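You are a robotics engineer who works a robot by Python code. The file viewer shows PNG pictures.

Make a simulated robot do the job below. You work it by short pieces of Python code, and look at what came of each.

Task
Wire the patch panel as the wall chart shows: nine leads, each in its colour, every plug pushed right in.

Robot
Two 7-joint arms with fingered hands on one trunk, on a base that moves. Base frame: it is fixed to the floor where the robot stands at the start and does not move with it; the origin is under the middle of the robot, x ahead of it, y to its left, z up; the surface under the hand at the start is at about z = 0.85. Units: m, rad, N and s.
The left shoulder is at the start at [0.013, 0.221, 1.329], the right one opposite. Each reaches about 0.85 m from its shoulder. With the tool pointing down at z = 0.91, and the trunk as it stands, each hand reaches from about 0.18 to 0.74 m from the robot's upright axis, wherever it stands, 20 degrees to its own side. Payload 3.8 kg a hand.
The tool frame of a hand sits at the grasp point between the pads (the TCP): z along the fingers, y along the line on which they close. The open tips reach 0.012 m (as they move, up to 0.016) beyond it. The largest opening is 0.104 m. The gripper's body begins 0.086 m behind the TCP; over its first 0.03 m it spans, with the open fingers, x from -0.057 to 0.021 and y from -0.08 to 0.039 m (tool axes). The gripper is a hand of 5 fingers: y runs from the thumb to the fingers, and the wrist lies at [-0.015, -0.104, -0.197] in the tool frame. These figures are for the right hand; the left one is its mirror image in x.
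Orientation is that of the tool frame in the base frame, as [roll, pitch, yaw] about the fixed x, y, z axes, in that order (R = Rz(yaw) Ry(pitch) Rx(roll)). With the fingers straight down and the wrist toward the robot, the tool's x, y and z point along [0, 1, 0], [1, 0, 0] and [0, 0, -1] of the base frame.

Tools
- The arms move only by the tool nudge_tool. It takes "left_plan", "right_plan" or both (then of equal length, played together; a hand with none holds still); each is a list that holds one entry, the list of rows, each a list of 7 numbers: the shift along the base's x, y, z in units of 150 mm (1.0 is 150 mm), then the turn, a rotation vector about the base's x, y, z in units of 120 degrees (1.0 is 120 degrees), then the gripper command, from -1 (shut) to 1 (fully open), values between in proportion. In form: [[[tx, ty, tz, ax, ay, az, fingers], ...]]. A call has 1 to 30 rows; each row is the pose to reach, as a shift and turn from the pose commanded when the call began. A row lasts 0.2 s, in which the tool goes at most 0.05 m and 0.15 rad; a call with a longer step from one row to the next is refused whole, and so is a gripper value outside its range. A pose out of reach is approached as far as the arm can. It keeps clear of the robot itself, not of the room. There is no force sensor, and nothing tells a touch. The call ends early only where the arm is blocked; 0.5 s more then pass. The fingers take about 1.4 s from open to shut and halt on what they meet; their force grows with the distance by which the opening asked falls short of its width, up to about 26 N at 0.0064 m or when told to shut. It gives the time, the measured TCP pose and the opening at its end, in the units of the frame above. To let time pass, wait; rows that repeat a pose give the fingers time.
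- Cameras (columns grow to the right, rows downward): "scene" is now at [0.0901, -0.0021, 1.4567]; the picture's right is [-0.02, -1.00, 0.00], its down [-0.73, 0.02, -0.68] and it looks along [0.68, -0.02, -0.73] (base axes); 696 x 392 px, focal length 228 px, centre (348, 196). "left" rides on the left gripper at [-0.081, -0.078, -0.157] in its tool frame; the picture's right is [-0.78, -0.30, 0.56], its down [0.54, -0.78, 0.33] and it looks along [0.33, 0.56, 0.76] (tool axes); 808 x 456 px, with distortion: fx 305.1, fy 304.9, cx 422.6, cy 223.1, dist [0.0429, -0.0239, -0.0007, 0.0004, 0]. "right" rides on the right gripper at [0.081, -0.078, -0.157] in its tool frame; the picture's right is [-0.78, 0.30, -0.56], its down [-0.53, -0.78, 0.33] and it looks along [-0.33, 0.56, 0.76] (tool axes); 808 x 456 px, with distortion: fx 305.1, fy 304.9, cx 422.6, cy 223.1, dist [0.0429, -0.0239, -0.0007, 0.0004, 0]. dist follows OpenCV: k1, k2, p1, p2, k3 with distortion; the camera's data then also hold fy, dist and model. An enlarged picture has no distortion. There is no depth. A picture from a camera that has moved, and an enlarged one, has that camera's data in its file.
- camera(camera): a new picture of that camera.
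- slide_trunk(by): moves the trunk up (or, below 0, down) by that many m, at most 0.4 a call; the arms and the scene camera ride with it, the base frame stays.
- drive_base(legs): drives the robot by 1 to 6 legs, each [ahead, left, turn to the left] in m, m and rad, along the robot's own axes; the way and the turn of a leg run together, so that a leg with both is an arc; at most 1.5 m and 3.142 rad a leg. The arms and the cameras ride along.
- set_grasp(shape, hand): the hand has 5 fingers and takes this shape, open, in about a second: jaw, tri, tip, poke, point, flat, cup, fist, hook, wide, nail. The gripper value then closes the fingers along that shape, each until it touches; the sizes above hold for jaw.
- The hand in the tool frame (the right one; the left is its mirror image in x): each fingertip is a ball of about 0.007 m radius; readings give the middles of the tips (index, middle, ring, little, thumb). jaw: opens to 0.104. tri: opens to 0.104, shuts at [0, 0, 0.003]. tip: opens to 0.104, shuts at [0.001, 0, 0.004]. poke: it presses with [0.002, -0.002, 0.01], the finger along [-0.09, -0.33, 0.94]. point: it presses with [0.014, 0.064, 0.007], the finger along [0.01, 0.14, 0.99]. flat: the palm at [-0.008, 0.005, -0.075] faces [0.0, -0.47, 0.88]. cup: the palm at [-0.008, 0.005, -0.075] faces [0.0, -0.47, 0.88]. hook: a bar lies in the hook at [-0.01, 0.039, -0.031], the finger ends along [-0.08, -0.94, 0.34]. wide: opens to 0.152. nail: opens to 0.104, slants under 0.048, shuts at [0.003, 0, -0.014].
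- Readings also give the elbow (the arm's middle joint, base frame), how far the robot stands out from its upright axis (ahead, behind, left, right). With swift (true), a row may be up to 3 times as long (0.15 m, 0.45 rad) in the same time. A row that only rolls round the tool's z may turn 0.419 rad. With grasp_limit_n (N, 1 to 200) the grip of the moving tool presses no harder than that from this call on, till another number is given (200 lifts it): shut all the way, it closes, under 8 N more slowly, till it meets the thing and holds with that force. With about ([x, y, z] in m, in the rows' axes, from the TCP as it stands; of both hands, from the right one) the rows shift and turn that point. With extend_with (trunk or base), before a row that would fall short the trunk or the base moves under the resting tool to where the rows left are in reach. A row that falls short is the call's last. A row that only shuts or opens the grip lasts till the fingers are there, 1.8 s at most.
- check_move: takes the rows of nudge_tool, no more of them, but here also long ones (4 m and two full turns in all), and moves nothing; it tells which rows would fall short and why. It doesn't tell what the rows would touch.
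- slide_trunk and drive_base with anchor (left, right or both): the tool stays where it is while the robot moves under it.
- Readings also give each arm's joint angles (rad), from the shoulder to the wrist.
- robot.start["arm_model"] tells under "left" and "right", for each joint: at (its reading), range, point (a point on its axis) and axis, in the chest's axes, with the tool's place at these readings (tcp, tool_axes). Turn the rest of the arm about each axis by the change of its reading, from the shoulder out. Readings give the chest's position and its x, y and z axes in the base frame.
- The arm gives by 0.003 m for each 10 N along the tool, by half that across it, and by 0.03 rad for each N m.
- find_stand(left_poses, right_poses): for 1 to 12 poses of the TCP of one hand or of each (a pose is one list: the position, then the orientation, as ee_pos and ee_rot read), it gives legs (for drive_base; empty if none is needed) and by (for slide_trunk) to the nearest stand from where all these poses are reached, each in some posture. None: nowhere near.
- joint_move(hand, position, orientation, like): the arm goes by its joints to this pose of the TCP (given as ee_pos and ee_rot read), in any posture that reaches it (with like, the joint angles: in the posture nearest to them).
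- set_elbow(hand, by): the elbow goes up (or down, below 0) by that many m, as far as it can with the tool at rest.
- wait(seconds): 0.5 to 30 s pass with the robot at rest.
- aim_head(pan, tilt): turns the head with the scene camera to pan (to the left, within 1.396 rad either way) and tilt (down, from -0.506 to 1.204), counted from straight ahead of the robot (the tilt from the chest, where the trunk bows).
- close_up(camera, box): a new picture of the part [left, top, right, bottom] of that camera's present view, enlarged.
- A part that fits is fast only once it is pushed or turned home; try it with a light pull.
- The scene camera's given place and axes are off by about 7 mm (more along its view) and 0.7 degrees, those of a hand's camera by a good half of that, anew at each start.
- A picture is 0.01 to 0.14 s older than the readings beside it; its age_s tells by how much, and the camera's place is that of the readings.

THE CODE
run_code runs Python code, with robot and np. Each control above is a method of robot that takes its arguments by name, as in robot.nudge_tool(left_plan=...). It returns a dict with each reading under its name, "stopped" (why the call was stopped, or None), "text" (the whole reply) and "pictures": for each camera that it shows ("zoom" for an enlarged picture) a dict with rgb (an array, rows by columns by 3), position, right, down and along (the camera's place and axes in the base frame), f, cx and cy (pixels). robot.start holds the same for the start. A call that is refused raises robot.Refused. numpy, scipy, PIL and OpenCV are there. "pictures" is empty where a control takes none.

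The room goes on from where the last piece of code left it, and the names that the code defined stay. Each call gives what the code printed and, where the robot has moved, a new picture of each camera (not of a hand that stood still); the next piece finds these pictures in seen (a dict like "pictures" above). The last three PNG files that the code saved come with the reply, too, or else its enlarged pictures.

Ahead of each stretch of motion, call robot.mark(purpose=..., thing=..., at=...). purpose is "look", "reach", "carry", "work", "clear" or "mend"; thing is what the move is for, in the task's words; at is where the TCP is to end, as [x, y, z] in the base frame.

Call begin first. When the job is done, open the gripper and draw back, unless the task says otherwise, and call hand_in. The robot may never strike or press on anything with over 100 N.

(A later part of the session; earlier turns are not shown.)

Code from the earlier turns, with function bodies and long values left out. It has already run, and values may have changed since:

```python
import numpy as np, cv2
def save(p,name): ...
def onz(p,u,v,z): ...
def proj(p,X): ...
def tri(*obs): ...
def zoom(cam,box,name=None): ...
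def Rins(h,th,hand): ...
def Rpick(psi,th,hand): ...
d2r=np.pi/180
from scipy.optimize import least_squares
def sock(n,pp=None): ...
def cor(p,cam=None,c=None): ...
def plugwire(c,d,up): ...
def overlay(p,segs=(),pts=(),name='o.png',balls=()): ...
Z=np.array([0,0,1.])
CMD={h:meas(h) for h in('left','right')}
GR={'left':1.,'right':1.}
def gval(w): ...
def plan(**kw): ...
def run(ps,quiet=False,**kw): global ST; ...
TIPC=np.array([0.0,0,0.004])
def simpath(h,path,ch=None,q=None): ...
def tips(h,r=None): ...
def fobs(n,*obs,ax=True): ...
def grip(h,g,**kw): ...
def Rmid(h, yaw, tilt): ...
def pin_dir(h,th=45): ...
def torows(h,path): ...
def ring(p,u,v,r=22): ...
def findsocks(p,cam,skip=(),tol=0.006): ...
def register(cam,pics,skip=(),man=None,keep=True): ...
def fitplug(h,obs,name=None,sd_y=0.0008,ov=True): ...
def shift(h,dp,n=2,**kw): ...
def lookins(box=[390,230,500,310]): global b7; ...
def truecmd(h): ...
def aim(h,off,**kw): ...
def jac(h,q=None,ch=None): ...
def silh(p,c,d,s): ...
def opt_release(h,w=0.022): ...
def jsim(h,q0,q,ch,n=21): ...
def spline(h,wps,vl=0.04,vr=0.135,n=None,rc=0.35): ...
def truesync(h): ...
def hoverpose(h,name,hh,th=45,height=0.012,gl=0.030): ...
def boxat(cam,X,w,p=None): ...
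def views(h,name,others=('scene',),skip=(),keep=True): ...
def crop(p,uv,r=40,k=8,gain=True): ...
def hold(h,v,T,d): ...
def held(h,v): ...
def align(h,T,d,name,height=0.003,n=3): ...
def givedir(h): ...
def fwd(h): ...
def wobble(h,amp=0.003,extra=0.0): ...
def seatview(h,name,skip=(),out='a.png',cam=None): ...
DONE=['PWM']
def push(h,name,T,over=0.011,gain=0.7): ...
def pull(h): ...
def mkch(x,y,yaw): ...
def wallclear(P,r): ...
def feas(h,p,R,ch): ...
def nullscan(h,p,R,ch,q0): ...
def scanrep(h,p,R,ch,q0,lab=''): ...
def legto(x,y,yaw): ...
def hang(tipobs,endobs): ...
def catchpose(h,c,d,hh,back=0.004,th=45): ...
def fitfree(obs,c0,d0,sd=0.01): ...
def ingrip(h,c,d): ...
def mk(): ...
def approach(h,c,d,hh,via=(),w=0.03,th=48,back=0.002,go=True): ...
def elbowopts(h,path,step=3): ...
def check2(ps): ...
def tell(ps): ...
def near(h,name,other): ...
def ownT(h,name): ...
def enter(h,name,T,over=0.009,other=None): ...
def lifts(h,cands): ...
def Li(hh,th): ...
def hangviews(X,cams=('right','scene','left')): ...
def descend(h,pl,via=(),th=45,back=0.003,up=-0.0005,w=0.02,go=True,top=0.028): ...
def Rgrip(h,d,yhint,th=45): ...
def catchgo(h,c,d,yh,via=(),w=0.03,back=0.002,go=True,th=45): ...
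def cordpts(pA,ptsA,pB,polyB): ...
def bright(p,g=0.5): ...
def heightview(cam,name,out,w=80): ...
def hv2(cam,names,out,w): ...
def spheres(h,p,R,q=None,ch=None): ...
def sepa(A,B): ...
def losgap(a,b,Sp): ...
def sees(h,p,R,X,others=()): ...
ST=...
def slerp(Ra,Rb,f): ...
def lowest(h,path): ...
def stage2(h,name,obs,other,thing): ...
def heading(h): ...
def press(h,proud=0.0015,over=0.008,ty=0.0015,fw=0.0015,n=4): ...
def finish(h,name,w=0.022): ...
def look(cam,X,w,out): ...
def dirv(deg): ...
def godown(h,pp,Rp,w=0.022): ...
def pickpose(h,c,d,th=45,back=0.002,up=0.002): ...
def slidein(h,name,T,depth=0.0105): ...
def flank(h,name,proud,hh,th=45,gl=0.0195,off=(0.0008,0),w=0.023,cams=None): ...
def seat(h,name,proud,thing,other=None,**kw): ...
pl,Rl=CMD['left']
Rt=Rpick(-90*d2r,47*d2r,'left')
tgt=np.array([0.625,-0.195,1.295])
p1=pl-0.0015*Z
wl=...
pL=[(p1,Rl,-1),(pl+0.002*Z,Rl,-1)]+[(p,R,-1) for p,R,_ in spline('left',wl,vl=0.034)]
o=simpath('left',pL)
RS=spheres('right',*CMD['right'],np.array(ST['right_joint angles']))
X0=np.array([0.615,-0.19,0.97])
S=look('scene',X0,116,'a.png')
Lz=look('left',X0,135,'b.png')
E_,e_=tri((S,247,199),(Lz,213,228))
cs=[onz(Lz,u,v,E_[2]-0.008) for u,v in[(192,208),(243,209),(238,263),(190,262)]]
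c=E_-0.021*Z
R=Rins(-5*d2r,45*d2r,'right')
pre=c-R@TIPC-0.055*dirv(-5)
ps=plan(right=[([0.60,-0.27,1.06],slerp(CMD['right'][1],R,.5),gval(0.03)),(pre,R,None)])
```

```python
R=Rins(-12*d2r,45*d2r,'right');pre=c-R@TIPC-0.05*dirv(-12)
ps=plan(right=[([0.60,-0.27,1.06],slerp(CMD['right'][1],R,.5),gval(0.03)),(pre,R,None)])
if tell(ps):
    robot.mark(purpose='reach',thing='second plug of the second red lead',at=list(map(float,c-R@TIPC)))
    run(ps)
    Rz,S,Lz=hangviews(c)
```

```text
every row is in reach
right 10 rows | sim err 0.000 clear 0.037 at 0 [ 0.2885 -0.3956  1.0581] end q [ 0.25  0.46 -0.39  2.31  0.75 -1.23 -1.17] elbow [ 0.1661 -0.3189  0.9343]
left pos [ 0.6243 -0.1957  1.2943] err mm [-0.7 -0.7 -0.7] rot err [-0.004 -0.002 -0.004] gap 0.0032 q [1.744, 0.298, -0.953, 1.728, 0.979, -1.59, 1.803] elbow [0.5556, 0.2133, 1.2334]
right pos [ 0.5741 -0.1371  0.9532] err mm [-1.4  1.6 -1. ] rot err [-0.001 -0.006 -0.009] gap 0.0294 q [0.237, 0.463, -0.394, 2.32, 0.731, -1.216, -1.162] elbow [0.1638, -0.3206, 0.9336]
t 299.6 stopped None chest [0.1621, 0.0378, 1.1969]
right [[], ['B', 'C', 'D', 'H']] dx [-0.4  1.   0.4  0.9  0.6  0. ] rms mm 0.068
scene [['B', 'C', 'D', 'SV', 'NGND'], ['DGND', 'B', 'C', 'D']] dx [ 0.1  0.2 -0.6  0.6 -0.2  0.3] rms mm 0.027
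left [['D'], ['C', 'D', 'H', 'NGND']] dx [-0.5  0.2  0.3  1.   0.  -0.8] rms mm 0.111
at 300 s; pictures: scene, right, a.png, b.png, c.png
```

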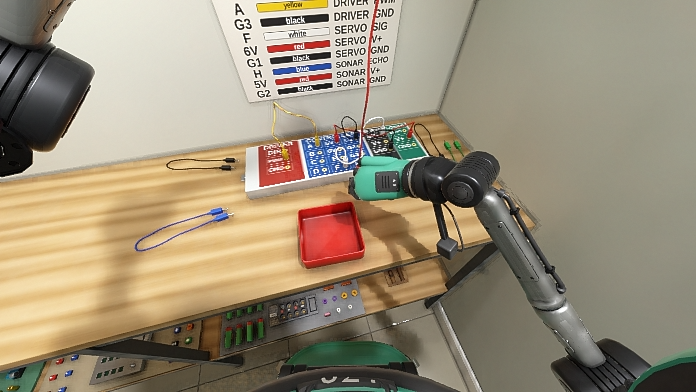

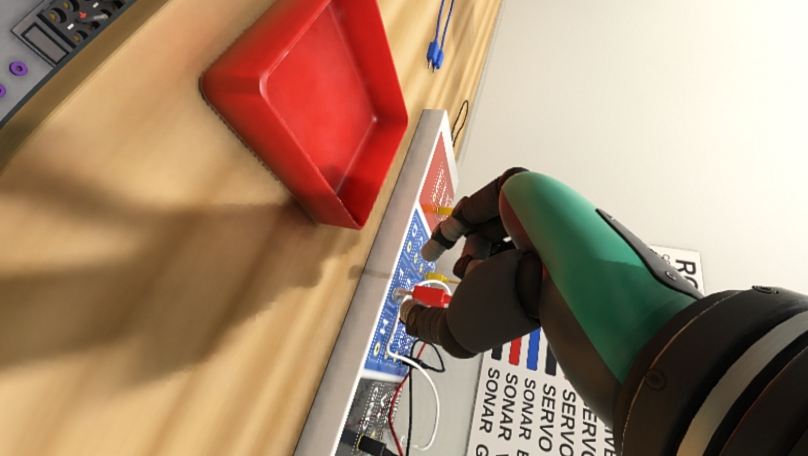

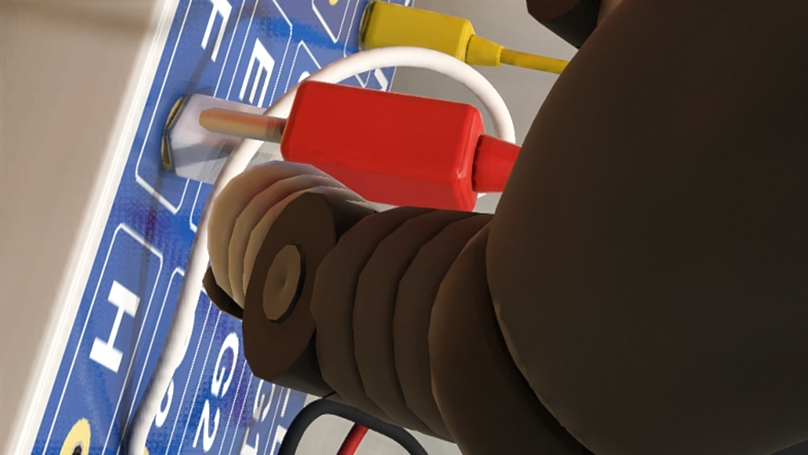

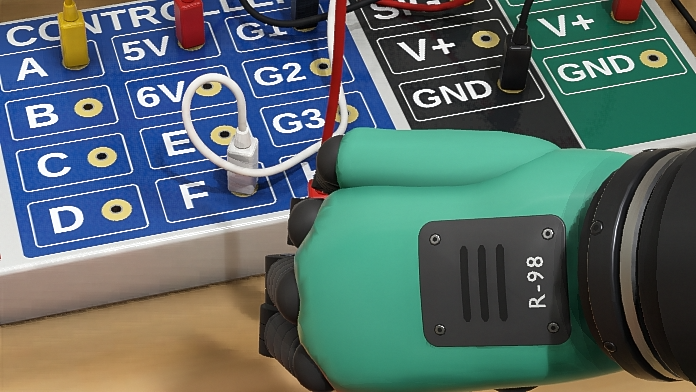

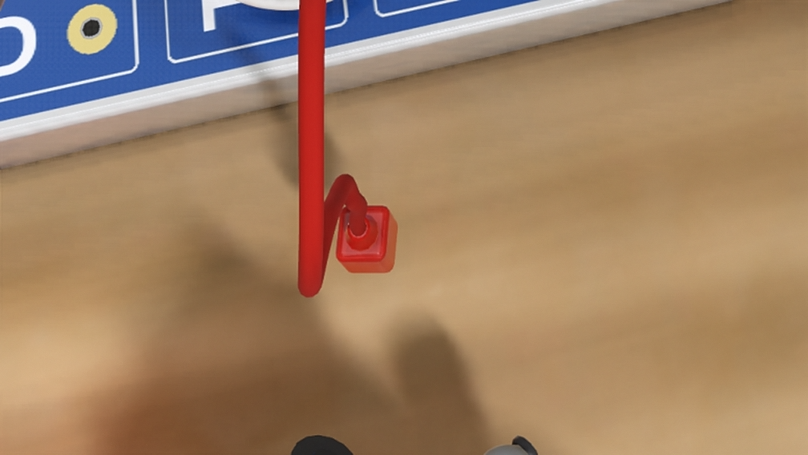

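```python
obs=[(Rz,0.0003,np.array((200,118))),(Rz,0.014,np.array((283,130))),(Rz,0.040,np.array((478,163))),(Lz,0.048,np.array((359,228))),(Lz,0.040,np.array((364,234))),(Lz,0.014,np.array((371,246)))]
def fitfree(obs,c0,d0,sd=0.02,sa=0.3):
    e1=np.cross(d0,[1,0,0.] if abs(d0[0])<.8 else [0,1.,0]);e1/=np.linalg.norm(e1);e2=np.cross(d0,e1)
    def un(x):
        dd=d0+x[3]*e1+x[4]*e2;return c0+x[:3],dd/np.linalg.norm(dd)
    def res(x):
        c_,d_=un(x);o=[]
        for p,s,uv in obs: o+=list((proj(p,c_+(0.027-s)*d_)-np.array(uv))*((c_-p['position'])@p['along'])/p['f']/0.0003)
        return np.r_[o,x[:3]/sd,x[3:]/sa]
    s=least_squares(res,np.zeros(5),x_scale=[.001]*3+[.02]*2);print('res',s.fun.round(1),*un(s.x));return un(s.x)
c,d=fitfree(obs,c,-Z)
yh=dirv(-17+90)
overlay(Rz,plugwire(c,d,yh),name='b.png');overlay(Lz,plugwire(c,d,yh),name='c.png')
def catchnear(h,c,d,yh,w=0.03,back=0.004,th=45,fw=0.0):
    truesync(h);R=Rgrip(h,d,yh,th);hv=R[:,2]-(R[:,2]@d)*d;hv/=np.linalg.norm(hv);pc=c-back*d-R@TIPC+fw*hv;g=gval(w)
    path=[(p,R_,g) for p,R_,_ in spline(h,[(pc-0.028*hv,R,g)])]+[(pc-f*hv,R,g) for f in(0.012,0.003,0)]
    if tell({h:path}):
        run({h:path});v=cor(zoom(h,[360,230,495,330] if h=='left' else [350,230,485,330]),h)
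        overlay(v,plugwire(c,d,R[:,1]),balls=[(t,.007) for t in tips(h)],name='a.png');ingrip(h,c,d);return v
v=catchnear('right',c,d,yh)
Lz2=look('left',c,100,'c.png');overlay(Lz2,plugwire(c,d,yh),balls=[(t,.007) for t in tips('right')],name='c.png')
```

```text
res [-1.  -0.9  3.2  0.8 -2.  -0.1  0.4  0.6 -1.1 -0.8  1.   0.3  0.2  0.5 -0.4  0.2 -0.1] [ 0.6304 -0.1399  0.9444] [ 0.0229 -0.0488 -0.9985]
every row is in reach
right 4 rows | sim err 0.000 clear 0.049 at 0 [ 0.1871 -0.3027  0.9296] end q [ 0.38  0.36 -0.48  2.15  0.58 -1.21 -1.13] elbow [ 0.2077 -0.3019  0.9341]
left pos [ 0.6246 -0.1954  1.2941] err mm [-0.4 -0.4 -0.9] rot err [-0.004  0.    -0.005] gap 0.0032 q [1.745, 0.297, -0.953, 1.726, 0.981, -1.592, 1.801] elbow [0.5556, 0.2133, 1.2334]
right pos [ 0.6271 -0.1373  0.9516] err mm [-0.4  1.4  0.5] rot err [ 0.003 -0.003  0.001] gap 0.0296 q [0.372, 0.36, -0.478, 2.161, 0.583, -1.211, -1.126] elbow [0.2096, -0.3012, 0.929]
t 301.0 stopped None chest [0.1632, 0.0381, 1.1975]
plug centre from pinch: ahead 1.0, to index 0.4, below 5.0 mm
left [[], ['C', 'D', 'H', 'NGND'], ['C', 'D', 'H', 'NGND']] dx [-1.   0.4  0.   1.4  0.5 -1.2] rms mm 0.115
at 302 s; pictures: scene, right, b.png, a.png, c.png
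```

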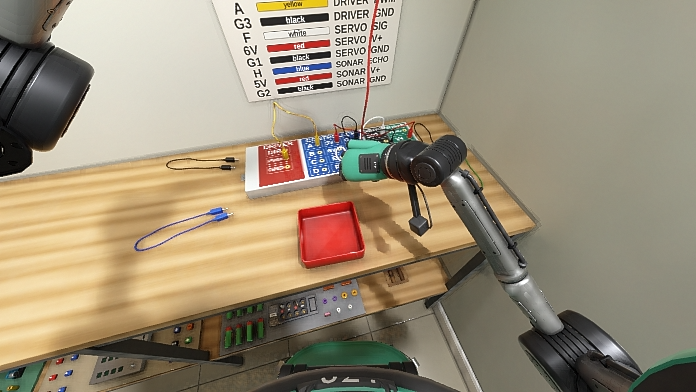

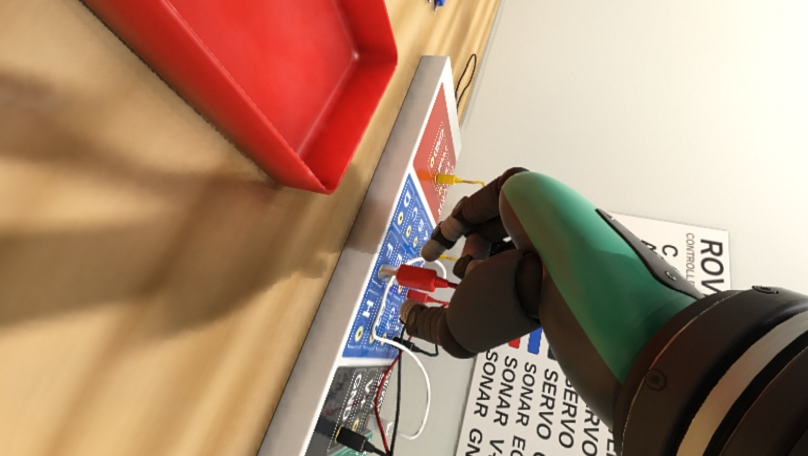

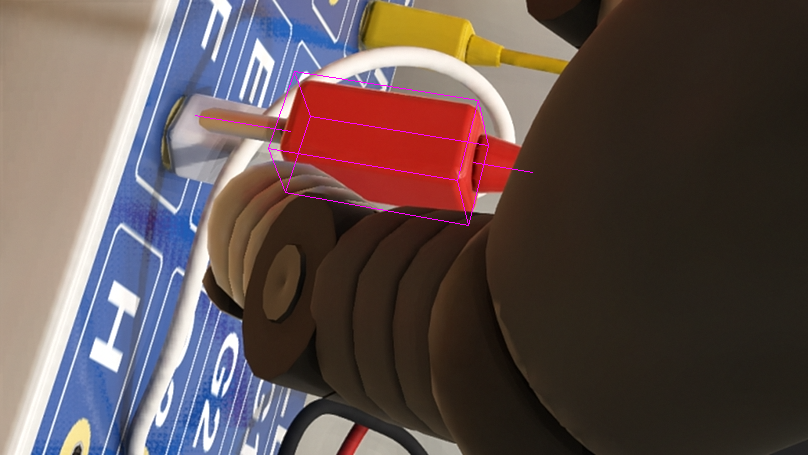

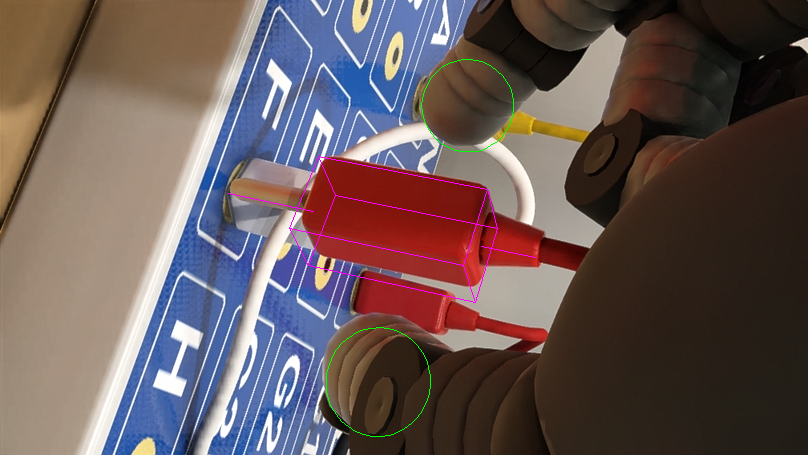

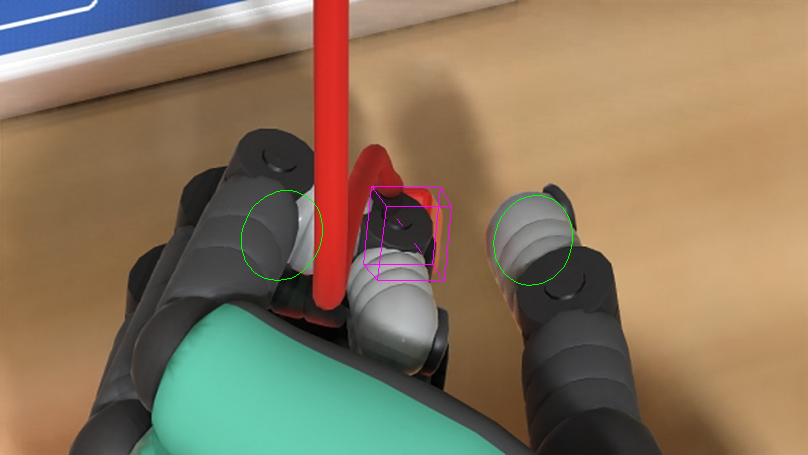

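```python
grip('right',-1,grasp_limit_n=14,quiet=True);print(ST['right_fingertips'][0],ST['right_fingertips'][4])
save(zoom('right',[350,230,485,330]),'a.png');save(zoom('left',[360,230,495,330]),'b.png')
truesync('left');truesync('right');pl,Rl=CMD['left'];pr,Rr=CMD['right']
ph,Rh=hoverpose('left','V6',3,th=47,height=0.016,gl=0.031)
Rw=Rins(-10*d2r,45*d2r,'right');pw=np.array([0.735,-0.295,1.0])
wl=[([0.66,-0.12,1.17],slerp(Rl,Rh,0.5),None),([0.74,-0.125,1.03],slerp(Rl,Rh,0.95),None),(ph+0.04*Z,Rh,None),(ph,Rh,None)]
pL=spline('left',wl);pR=spline('right',[([0.655,-0.24,0.99],slerp(Rr,Rw,.5),None),(pw,Rw,None)],n=12);pR=pR+[pR[-1]]*(len(pL)-len(pR))
ps={'left':pL,'right':pR};tell(ps);oL=simpath('left',pL);oR=simpath('right',pR)
print([round(float(sepa(spheres('left',*a[:2],x[0]),spheres('right',*b[:2],y[0]))),3) for a,b,x,y in zip(pL,pR,oL,oR)])
print([round(float(np.linalg.norm(a[0]-b[0])),3) for a,b in zip(pL,pR)]);print(lowest('right',pR))
print(sees('right',pw,Rw,sock('V6')+0.012*Z,[spheres('left',ph,Rh)[2:]]))
```

```text
[0.001, 0.009, 0.0037] [0.0005, -0.0118, 0.0026]
every row is in reach
left 19 rows | sim err 0.000 clear 0.097 at 18 [0.5505 0.2737 1.1334] end q [ 1.44  0.51 -1.61  1.59  0.53 -0.73  0.02] elbow [0.5505 0.2737 1.1334]
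right 19 rows | sim err 0.000 clear 0.070 at 0 [ 0.2086 -0.3063  0.9367] end q [ 0.81  0.42 -0.28  1.5   1.15 -1.29 -1.63] elbow [ 0.294  -0.3487  1.0083]
[0.169, 0.155, 0.146, 0.139, 0.125, 0.117, 0.115, 0.115, 0.113, 0.11, 0.109, 0.104, 0.097, 0.089, 0.084, 0.076, 0.072, 0.073, 0.075]
[0.335, 0.311, 0.288, 0.268, 0.252, 0.24, 0.232, 0.228, 0.223, 0.216, 0.211, 0.204, 0.192, 0.183, 0.176, 0.169, 0.165, 0.17, 0.176]
[0.072, 0.079, 0.107, 0.114, 0.12, 0.126, 0.094, 0.097, 0.099, 0.101, 0.103, 0.104, 0.104, 0.104, 0.104, 0.104, 0.104, 0.104, 0.104]
0.020717856043259136
at 307 s; pictures: scene, right, a.png, b.png
```

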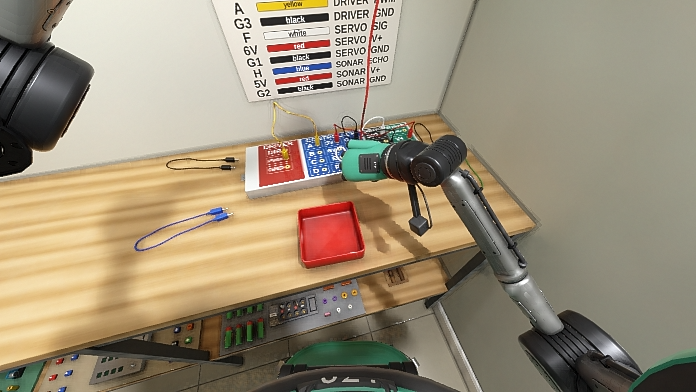

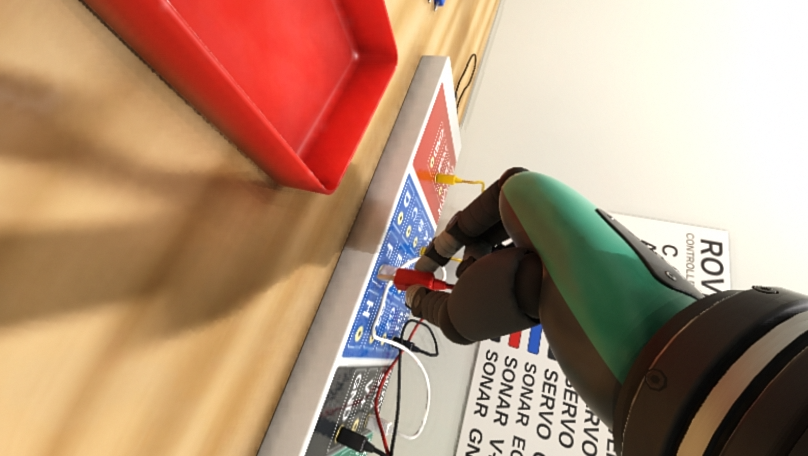

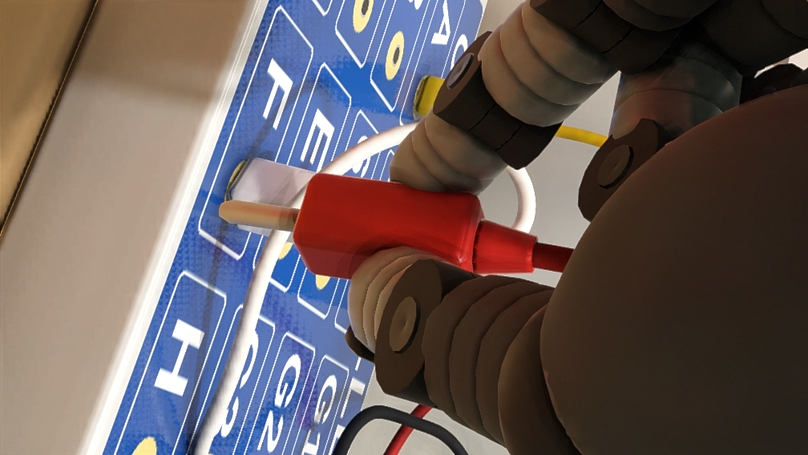

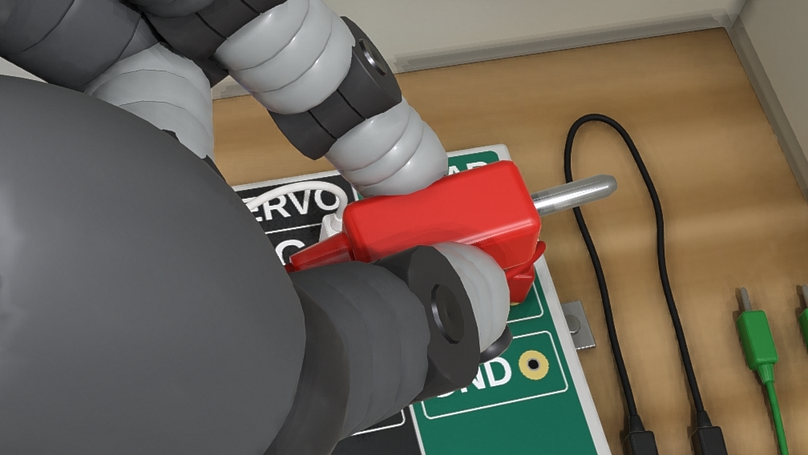

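```python
robot.mark(purpose='carry',thing='second red lead to 6V and SERVO V+',at=list(map(float,ph)))
run(ps)
vo,v2=views('left','V6',others=('right',),skip=DONE)
```

```text
left pos [ 0.7796 -0.1363  0.9334] err mm [ 2.2  0.3 -2.2] rot err [0.002 0.004 0.006] gap 0.0039 q [1.429, 0.513, -1.593, 1.583, 0.529, -0.742, 0.014] elbow [0.5501, 0.2742, 1.1308]
right pos [ 0.7372 -0.2936  0.9999] err mm [ 2.2  1.4 -0.1] rot err [ 0.005 -0.003 -0.001] gap 0.0051 q [0.808, 0.417, -0.283, 1.503, 1.152, -1.283, -1.628] elbow [0.296, -0.3507, 1.0067]
t 311.0 stopped None chest [0.1649, 0.038, 1.1983]
left [[], ['G2', 'H', 'ECHO', 'NGND'], ['B', 'C', 'D']] dx [-0.8 -0.1 -0.9 -0.5 -0.  -0.5] rms mm 0.017
right [['V6', 'E'], ['B', 'D', 'V6', 'E', 'G2', 'H']] dx [ 0.8  1.   0.8 -1.9  0.2  0.1] rms mm 0.025
at 311 s; pictures: scene, right, left, a.png, b.png
```

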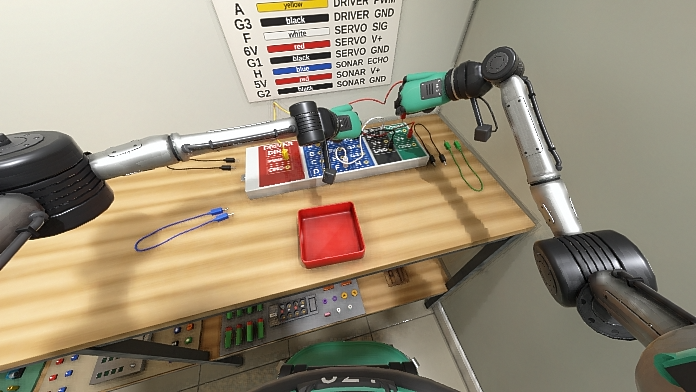

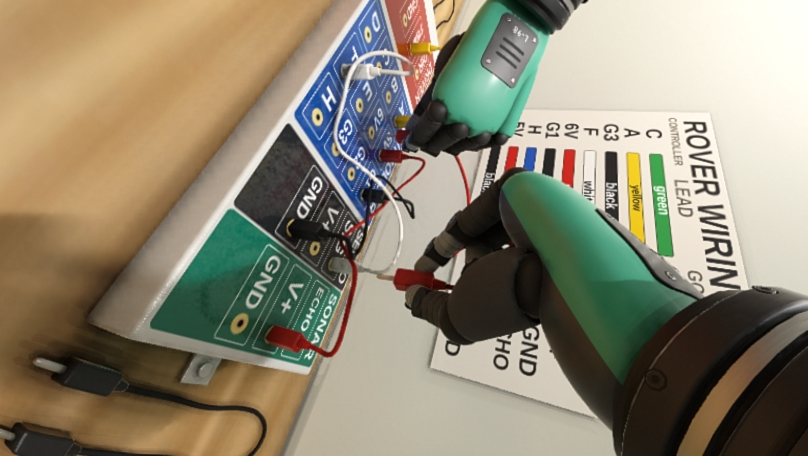

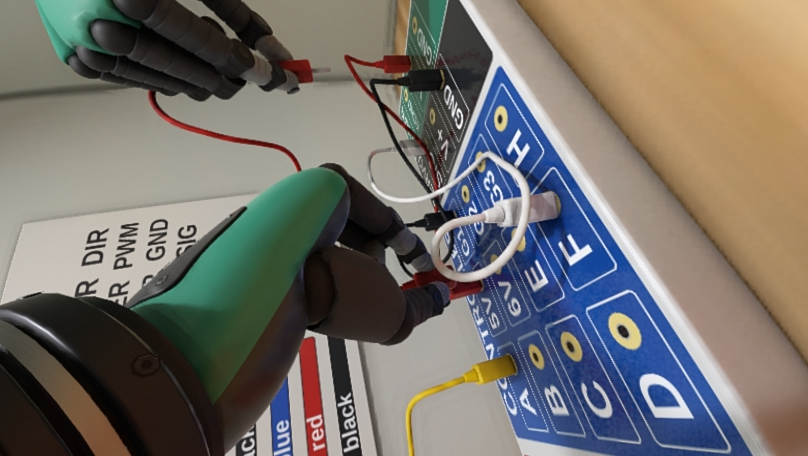

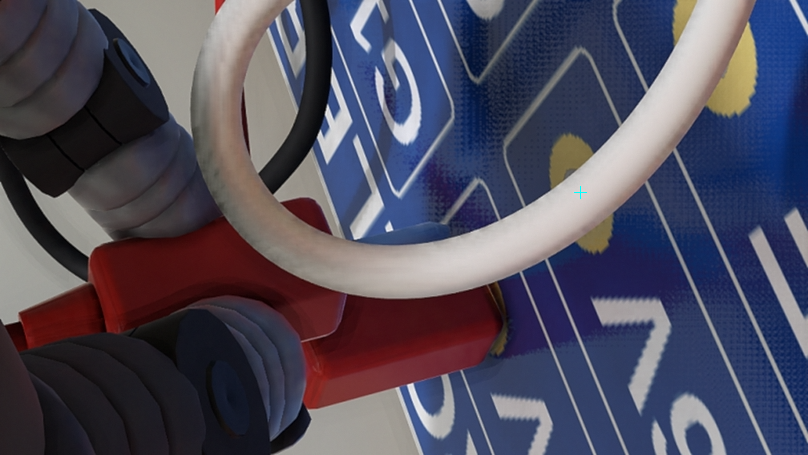

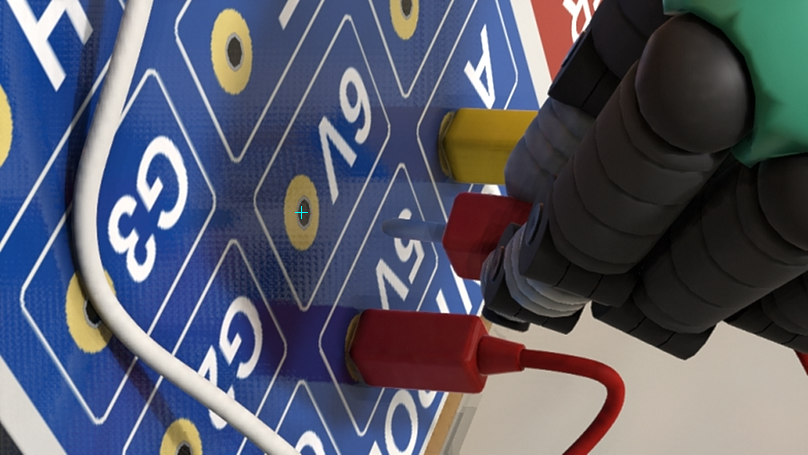

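```python
T,d=fitplug('left',[(vo,.048,(24,330)),(vo,.040,(97,308)),(vo,0,(453,237)),(v2,0,(382,227)),(v2,None,(443,233))],name='V6',ov=True)
```

```text
tip [ 0.7832 -0.136   0.9009] dir [-0.025   0.0301 -0.9992] tilt deg 2.2 | tool tip [-0.0212  0.      0.0249] dir [-0.7438 -0.029   0.6677] grip from tip 0.0286 off 0.0001 0.0030 res [ 0.2 -0.8  0.7  0.9 -0.2 -0.3  0.3 -0.1 -0.1 -0.7  0.1  0.8  0.2]
offset mm [ 2.96  0.42 15.09]
at 311 s; pictures: a.png, b.png
```

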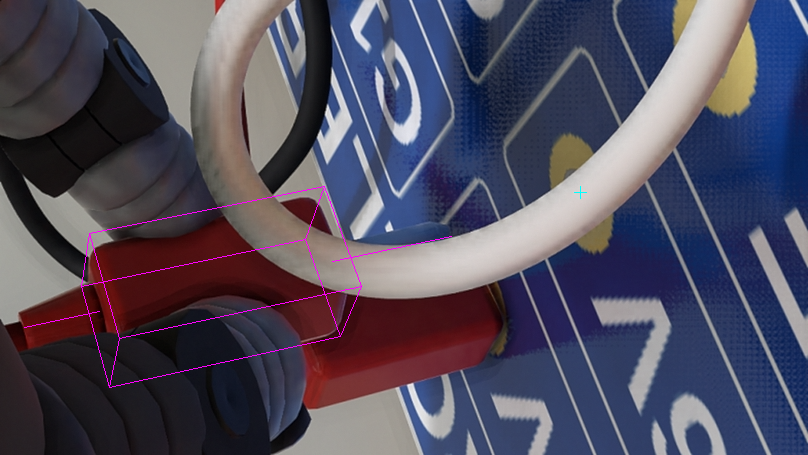

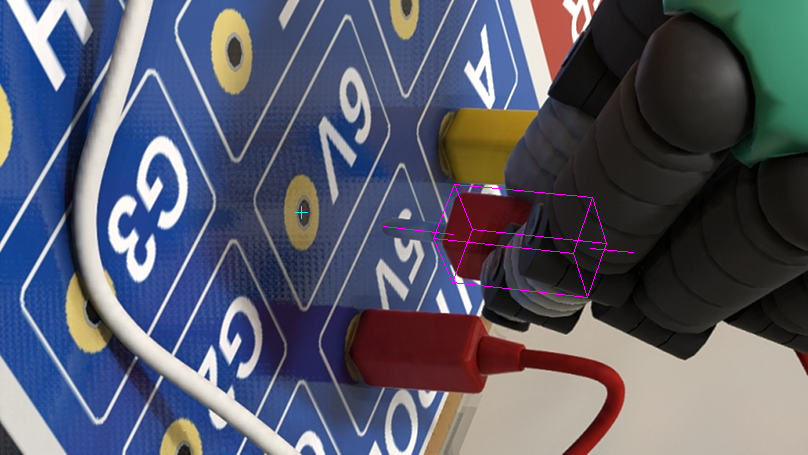

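```python
hold('left',vo,T,d)
robot.mark(purpose='work',thing='red plug into 6V',at=list(map(float,CMD['left'][0]-0.028*Z)))
align('left',T,d,'V6',height=0.002)
T,d,vo,v2=near('left','V6','right')
```

```text
lag [-0.0019  0.0005  0.0021]
left pos [ 0.7763 -0.1356  0.9203] err mm [0.5 0.1 0.1] rot err [0.005 0.007 0.008] gap 0.0039 q [1.374, 0.52, -1.583, 1.59, 0.421, -0.719, 0.072] elbow [0.5481, 0.2745, 1.1157]
right pos [ 0.7372 -0.2936  0.9998] err mm [ 2.2  1.4 -0.2] rot err [ 0.005 -0.003 -0.001] gap 0.0051 q [0.808, 0.417, -0.283, 1.503, 1.152, -1.283, -1.628] elbow [0.296, -0.3507, 1.0067]
t 312.0 stopped None chest [0.1649, 0.038, 1.1983]
left [[], ['G2', 'H'], ['B', 'C', 'D', 'E']] dx [-1.1  1.5 -0.5 -0.9 -0.1 -0.4] rms mm 0.022
right [['E'], ['B', 'D', 'E', 'G2', 'H']] dx [ 0.8  1.1  0.8 -2.   0.2  0.1] rms mm 0.021
offset [ 0.96 -0.53  0.74] dir [-0.003   0.0044 -1.    ]
at 314 s; pictures: scene, left, a.png, b.png
```

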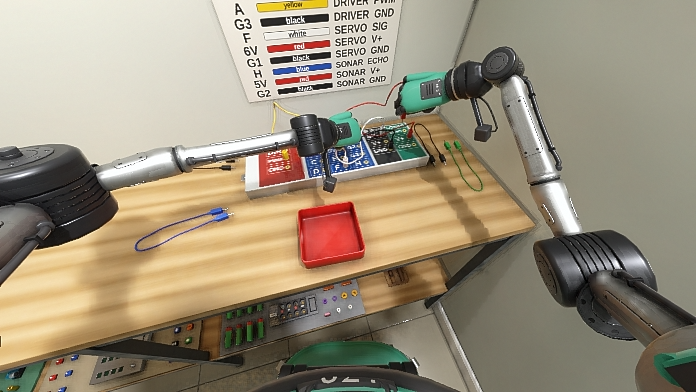

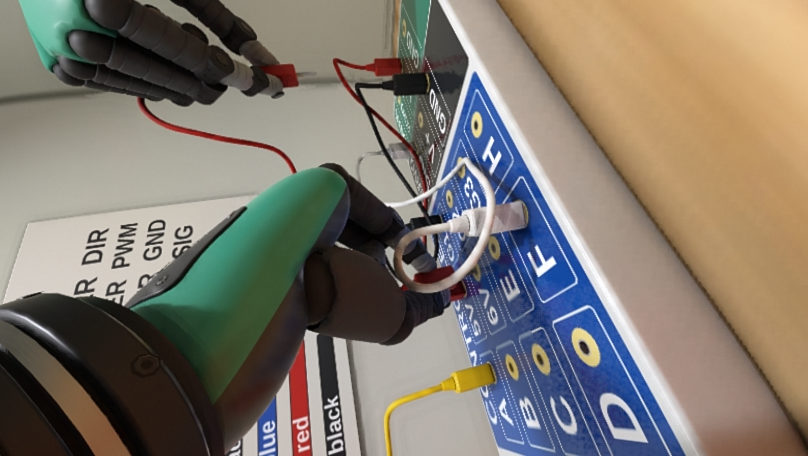

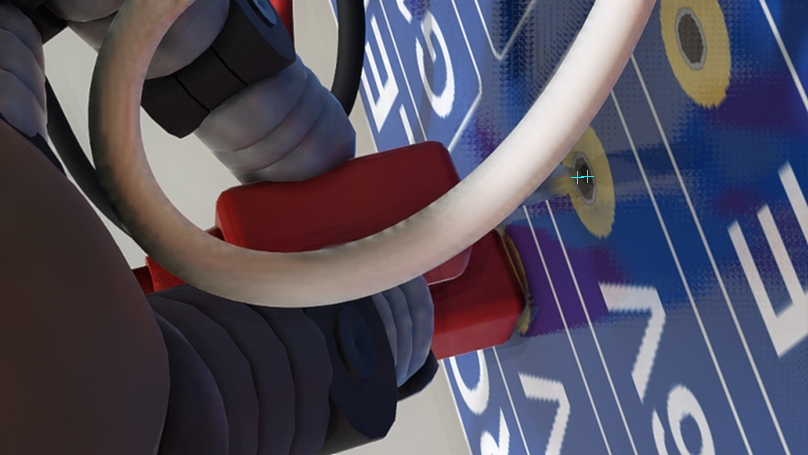

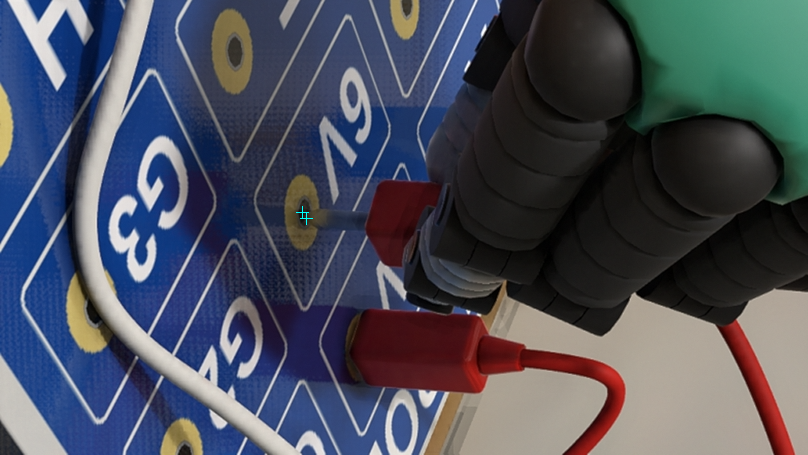

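```python
def slidein(h,name,T,depth=0.009):
    e=T-sock(name);truesync(h);p0,R_=CMD[h];lat=-0.8*np.array([e[0],e[1],0])
    p1=p0+lat-(e[2]+0.0015)*Z;end=p0+lat-(e[2]+depth)*Z
    pre=[(p0+lat-0.4*e[2]*Z,R_,-1)] if e[2]>0.0025 else []
    run({h:pre+[(p1,R_,-1),((p1+end)/2,R_,-1),(end,R_,-1)]},quiet=True);print(ST[h+'_fingertips'][0],ST[h+'_fingertips'][4])
    other='left' if h=='right' else 'right'
    va=heightview(h,name,'a.png',135);vb=heightview(other,name,'b.png',90);print('virtual tip',((held(h,va)[0]-sock(name))*1e3).round(1));return va,vb
va,vb=slidein('left','V6',T,0.009)
```

```text
[-0.0015, 0.0112, 0.0047] [0.0015, -0.0101, 0.0027]
left [[], ['G2'], ['G2', 'H']] dx [-0.6  0.3 -0.2 -0.7  0.4 -0.6] rms mm 0.035
right [[], ['DGND', 'B', 'D', 'E', 'G2', 'H'], ['SV', 'NGND']] dx [ 0.5  0.9  1.3 -1.3  0.7  0.6] rms mm 0.045
virtual tip [-0.2 -1.2 -6.5]
at 318 s; pictures: scene, left, a.png, b.png
```

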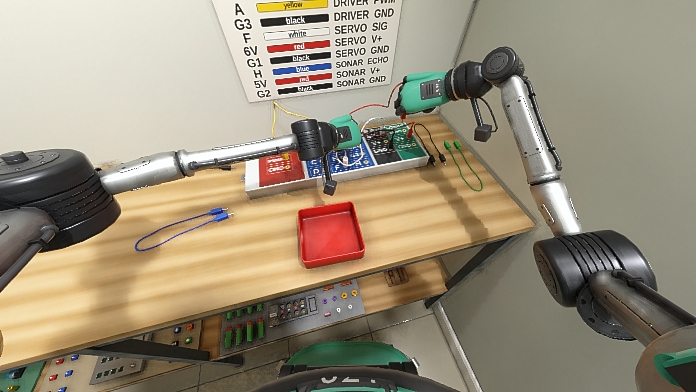

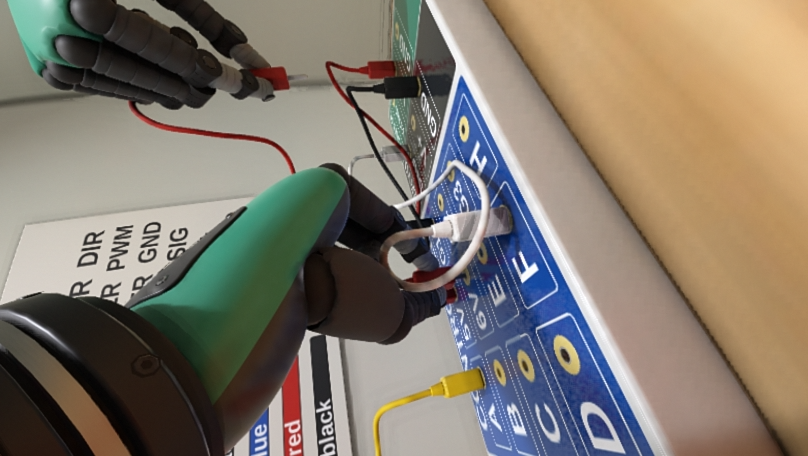

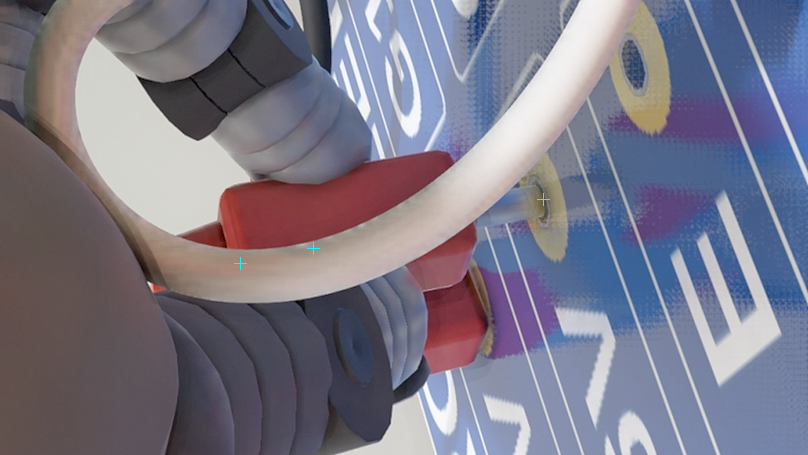

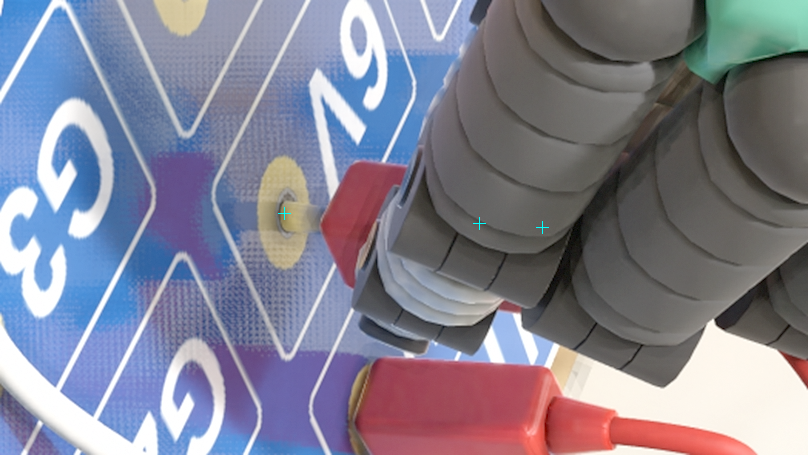

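```python
robot.mark(purpose='work',thing='red plug into 6V: higher grip for the push',at=list(map(float,sock('V6')+0.03*Z)))
grip('left',gval(0.022),quiet=True)
va,vb=flank('left','V6',0.0088,3,off=(0.0012,0),w=0.022)
```

```text
every row is in reach
left 2 rows | sim err 0.000 clear 0.075 at 0 [0.5469 0.2741 1.1178] end q [ 1.41  0.51 -1.6   1.55  0.55 -0.7   0.  ] elbow [0.5492 0.2708 1.125 ]
left pos [ 0.7779 -0.1366  0.918 ] err mm [-0.8 -0.1  1. ] rot err [0.006 0.002 0.005] gap 0.0234 q [1.429, 0.499, -1.621, 1.552, 0.55, -0.712, 0.023] elbow [0.5488, 0.2691, 1.1274]
right pos [ 0.7372 -0.2937  0.9996] err mm [ 2.2  1.3 -0.4] rot err [ 0.005 -0.003 -0.001] gap 0.0051 q [0.808, 0.417, -0.283, 1.503, 1.152, -1.283, -1.628] elbow [0.296, -0.3507, 1.0067]
t 320.0 stopped None chest [0.1635, 0.0374, 1.198]
left [[], ['G2'], ['G2', 'H', 'NGND']] dx [-0.3  0.3  1.6  0.5 -0.1  0.3] rms mm 0.025
right [[], ['B', 'D', 'E', 'G2', 'H'], ['SV', 'NGND']] dx [ 0.5  1.   1.1 -1.8  0.6  0.5] rms mm 0.053
plug centre from pinch: ahead 0.0, to index 0.7, below 7.9 mm
at 320 s; pictures: scene, left, a.png, b.png
```

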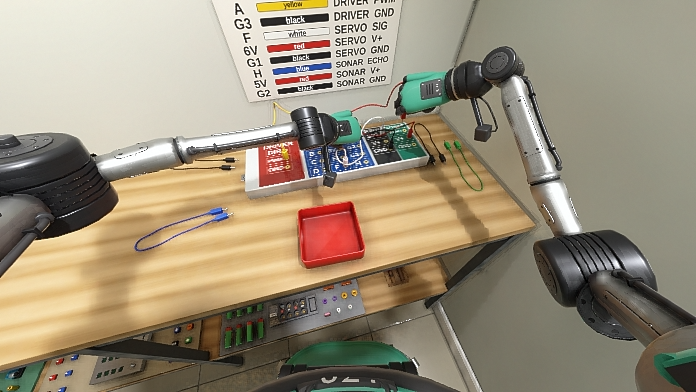

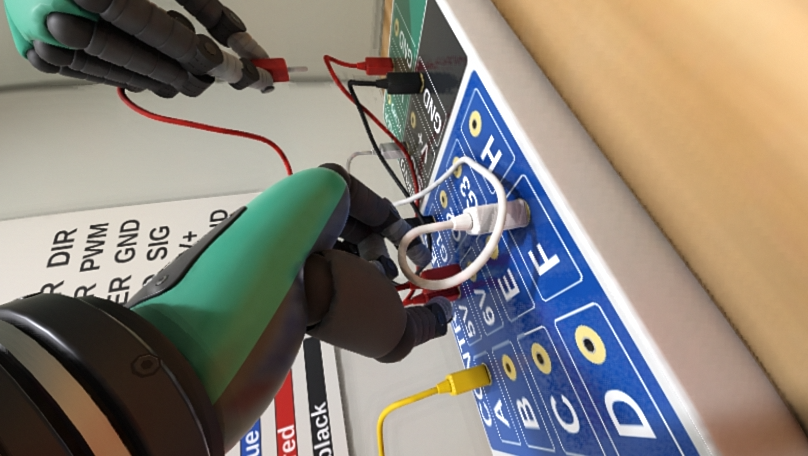

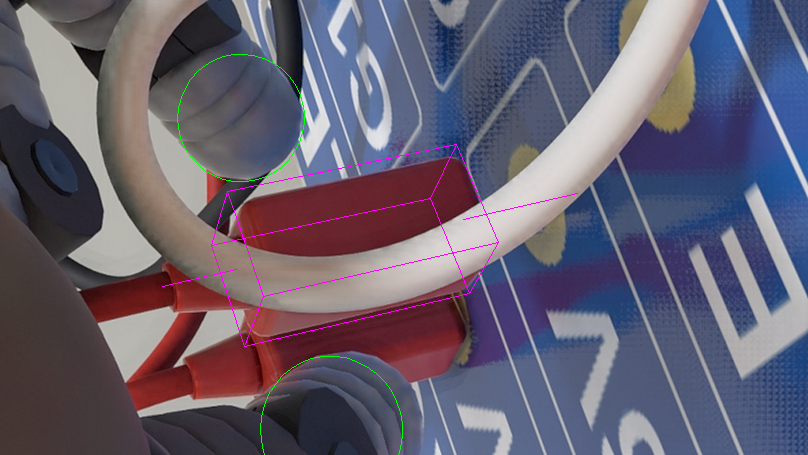

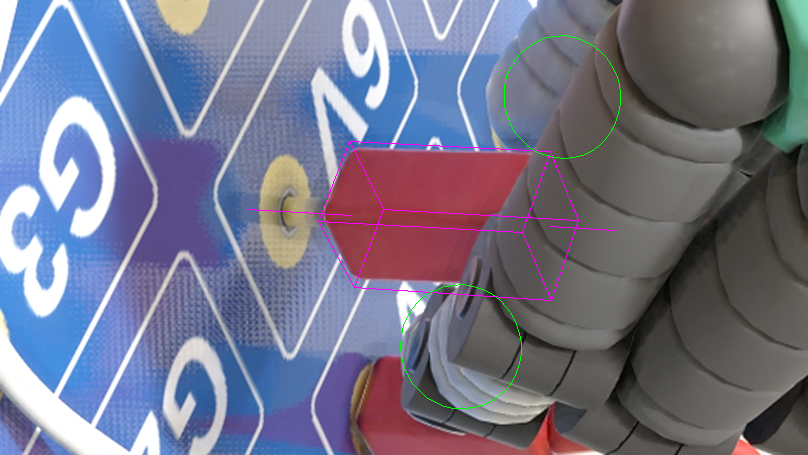

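```python
truesync('left');run({'left':[(CMD['left'][0]-0.002*Z,CMD['left'][1],GR['left'])]},quiet=True)
va,vb=seat('left','V6',0.008,'red plug into 6V',fw=0.001)
```

```text
[-0.0012, 0.008, 0.0034] [-0.0006, -0.0122, 0.0021]
left pos [ 0.7775 -0.1376  0.9052] err mm [-1.1 -4.1  8.1] rot err [-0.003 -0.004  0.003] gap 0.0064 q [1.395, 0.497, -1.618, 1.534, 0.511, -0.684, 0.035] elbow [0.5488, 0.2687, 1.1188]
right pos [ 0.7361 -0.2941  0.999 ] err mm [ 1.1  0.9 -1. ] rot err [ 0.005 -0.003 -0.003] gap 0.0051 q [0.808, 0.417, -0.283, 1.503, 1.152, -1.283, -1.628] elbow [0.296, -0.3507, 1.0067]
t 323.3 stopped None chest [0.1626, 0.0371, 1.1982]
[-0.0024, 0.0084, 0.0051] [0.0018, -0.0121, 0.002]
left [[], ['G2'], ['G2', 'H']] dx [-1.  -0.3  0.1  0.1 -0.1 -0.5] rms mm 0.031
right [[], ['DGND', 'B', 'D', 'E', 'G2', 'H'], ['SV', 'NGND']] dx [-1.3  1.  -0.6 -1.9 -0.2  0. ] rms mm 0.048
at 323 s; pictures: scene, left, a.png, b.png
```

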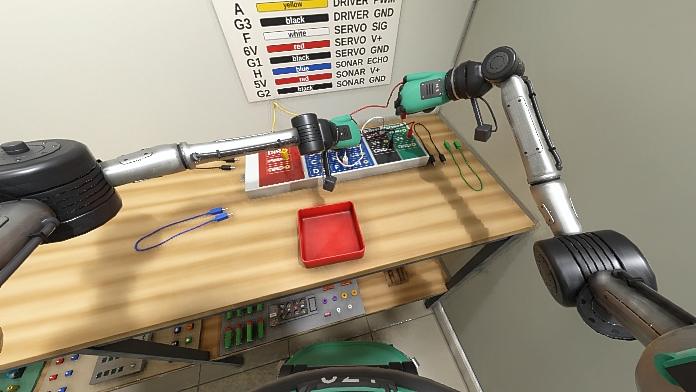

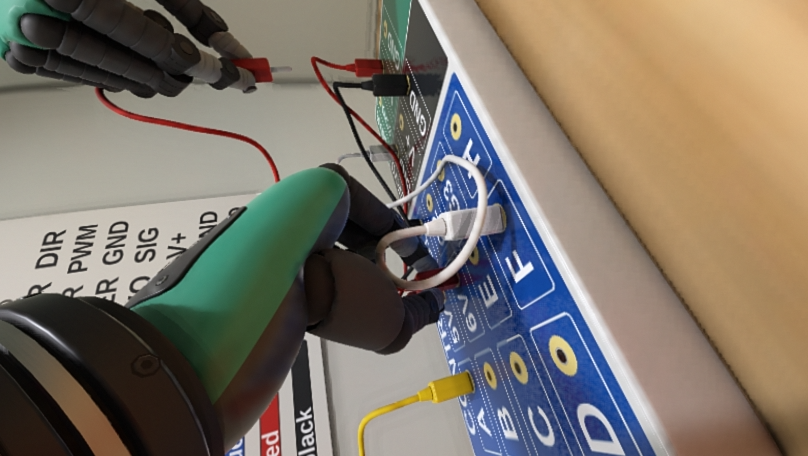

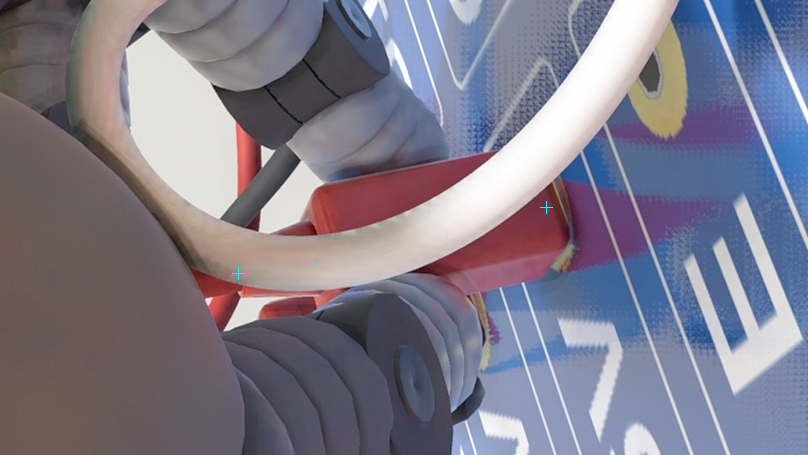

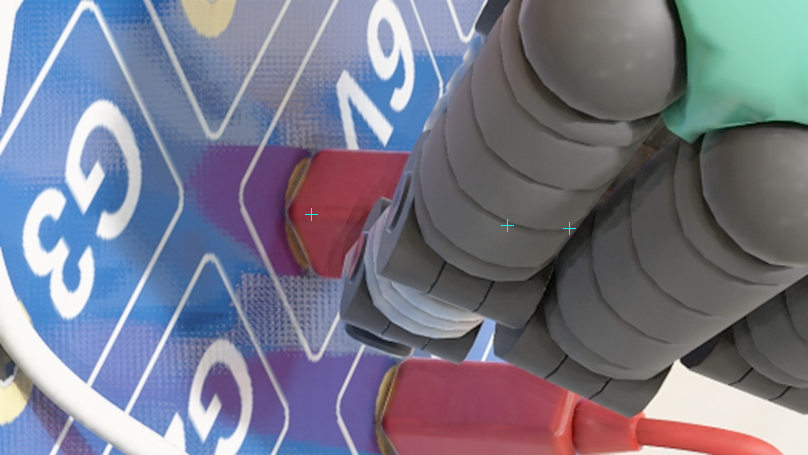

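```python
finish('left','V6')
pl,Rl=CMD['left']
ps=plan(left=[(pl-0.04*Rl[:,2]+0.015*Z,None,None),([0.715,-0.125,1.01],Li(0,43),None)],vl=0.035)
if tell(ps):
    run(ps)
    Lz=look('left',sock('SV')+0.03*Z,170,'a.png');Rz=look('right',sock('SV')+0.03*Z,200,'b.png')
```

```text
left pos [ 0.7792 -0.1367  0.9077] err mm [ 1.5  1.  -2.7] rot err [0.006 0.011 0.005] gap 0.0065 q [1.408, 0.494, -1.616, 1.536, 0.543, -0.7, 0.019] elbow [0.5507, 0.2699, 1.1233]
right pos [ 0.7378 -0.2939  0.998 ] err mm [ 2.8  1.1 -2. ] rot err [ 0.005 -0.003 -0.001] gap 0.0051 q [0.81, 0.417, -0.283, 1.504, 1.152, -1.283, -1.627] elbow [0.2944, -0.3477, 1.0112]
t 324.2 stopped None chest [0.1637, 0.037, 1.1963]
left [[], ['G2'], ['G2', 'H']] dx [ 0.  -0.8 -0.6  0.3 -0.1 -0. ] rms mm 0.021
every row is in reach
left 5 rows | sim err 0.000 clear 0.090 at 0 [0.5505 0.2729 1.1279] end q [ 1.57  0.63 -1.55  1.87  0.75 -0.89 -0.02] elbow [0.5512 0.3062 1.1703]
left pos [ 0.7147 -0.1228  1.0108] err mm [-0.3  2.2  0.8] rot err [0.006 0.005 0.002] gap 0.0212 q [1.576, 0.634, -1.546, 1.873, 0.768, -0.902, -0.031] elbow [0.5497, 0.3065, 1.1719]
right pos [ 0.7372 -0.2934  0.9999] err mm [ 2.2  1.6 -0.1] rot err [ 0.005 -0.003 -0.001] gap 0.0051 q [0.808, 0.417, -0.283, 1.503, 1.152, -1.283, -1.628] elbow [0.2942, -0.349, 1.0057]
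t 326.7 stopped None chest [0.164, 0.0379, 1.1973]
left [['SV'], ['B', 'C', 'D', 'E', 'G2', 'H'], ['H', 'SV', 'NGND']] dx [-0.4 -0.8 -0.7  1.  -1.  -0.3] rms mm 0.025
right [['SV'], ['DIR', 'DGND', 'B', 'D', 'E', 'G2', 'H'], ['NGND']] dx [-1.1  0.6  0.5 -0.9  2.   0.8] rms mm 0.041
at 327 s; pictures: scene, left, c.png, a.png, b.png
```

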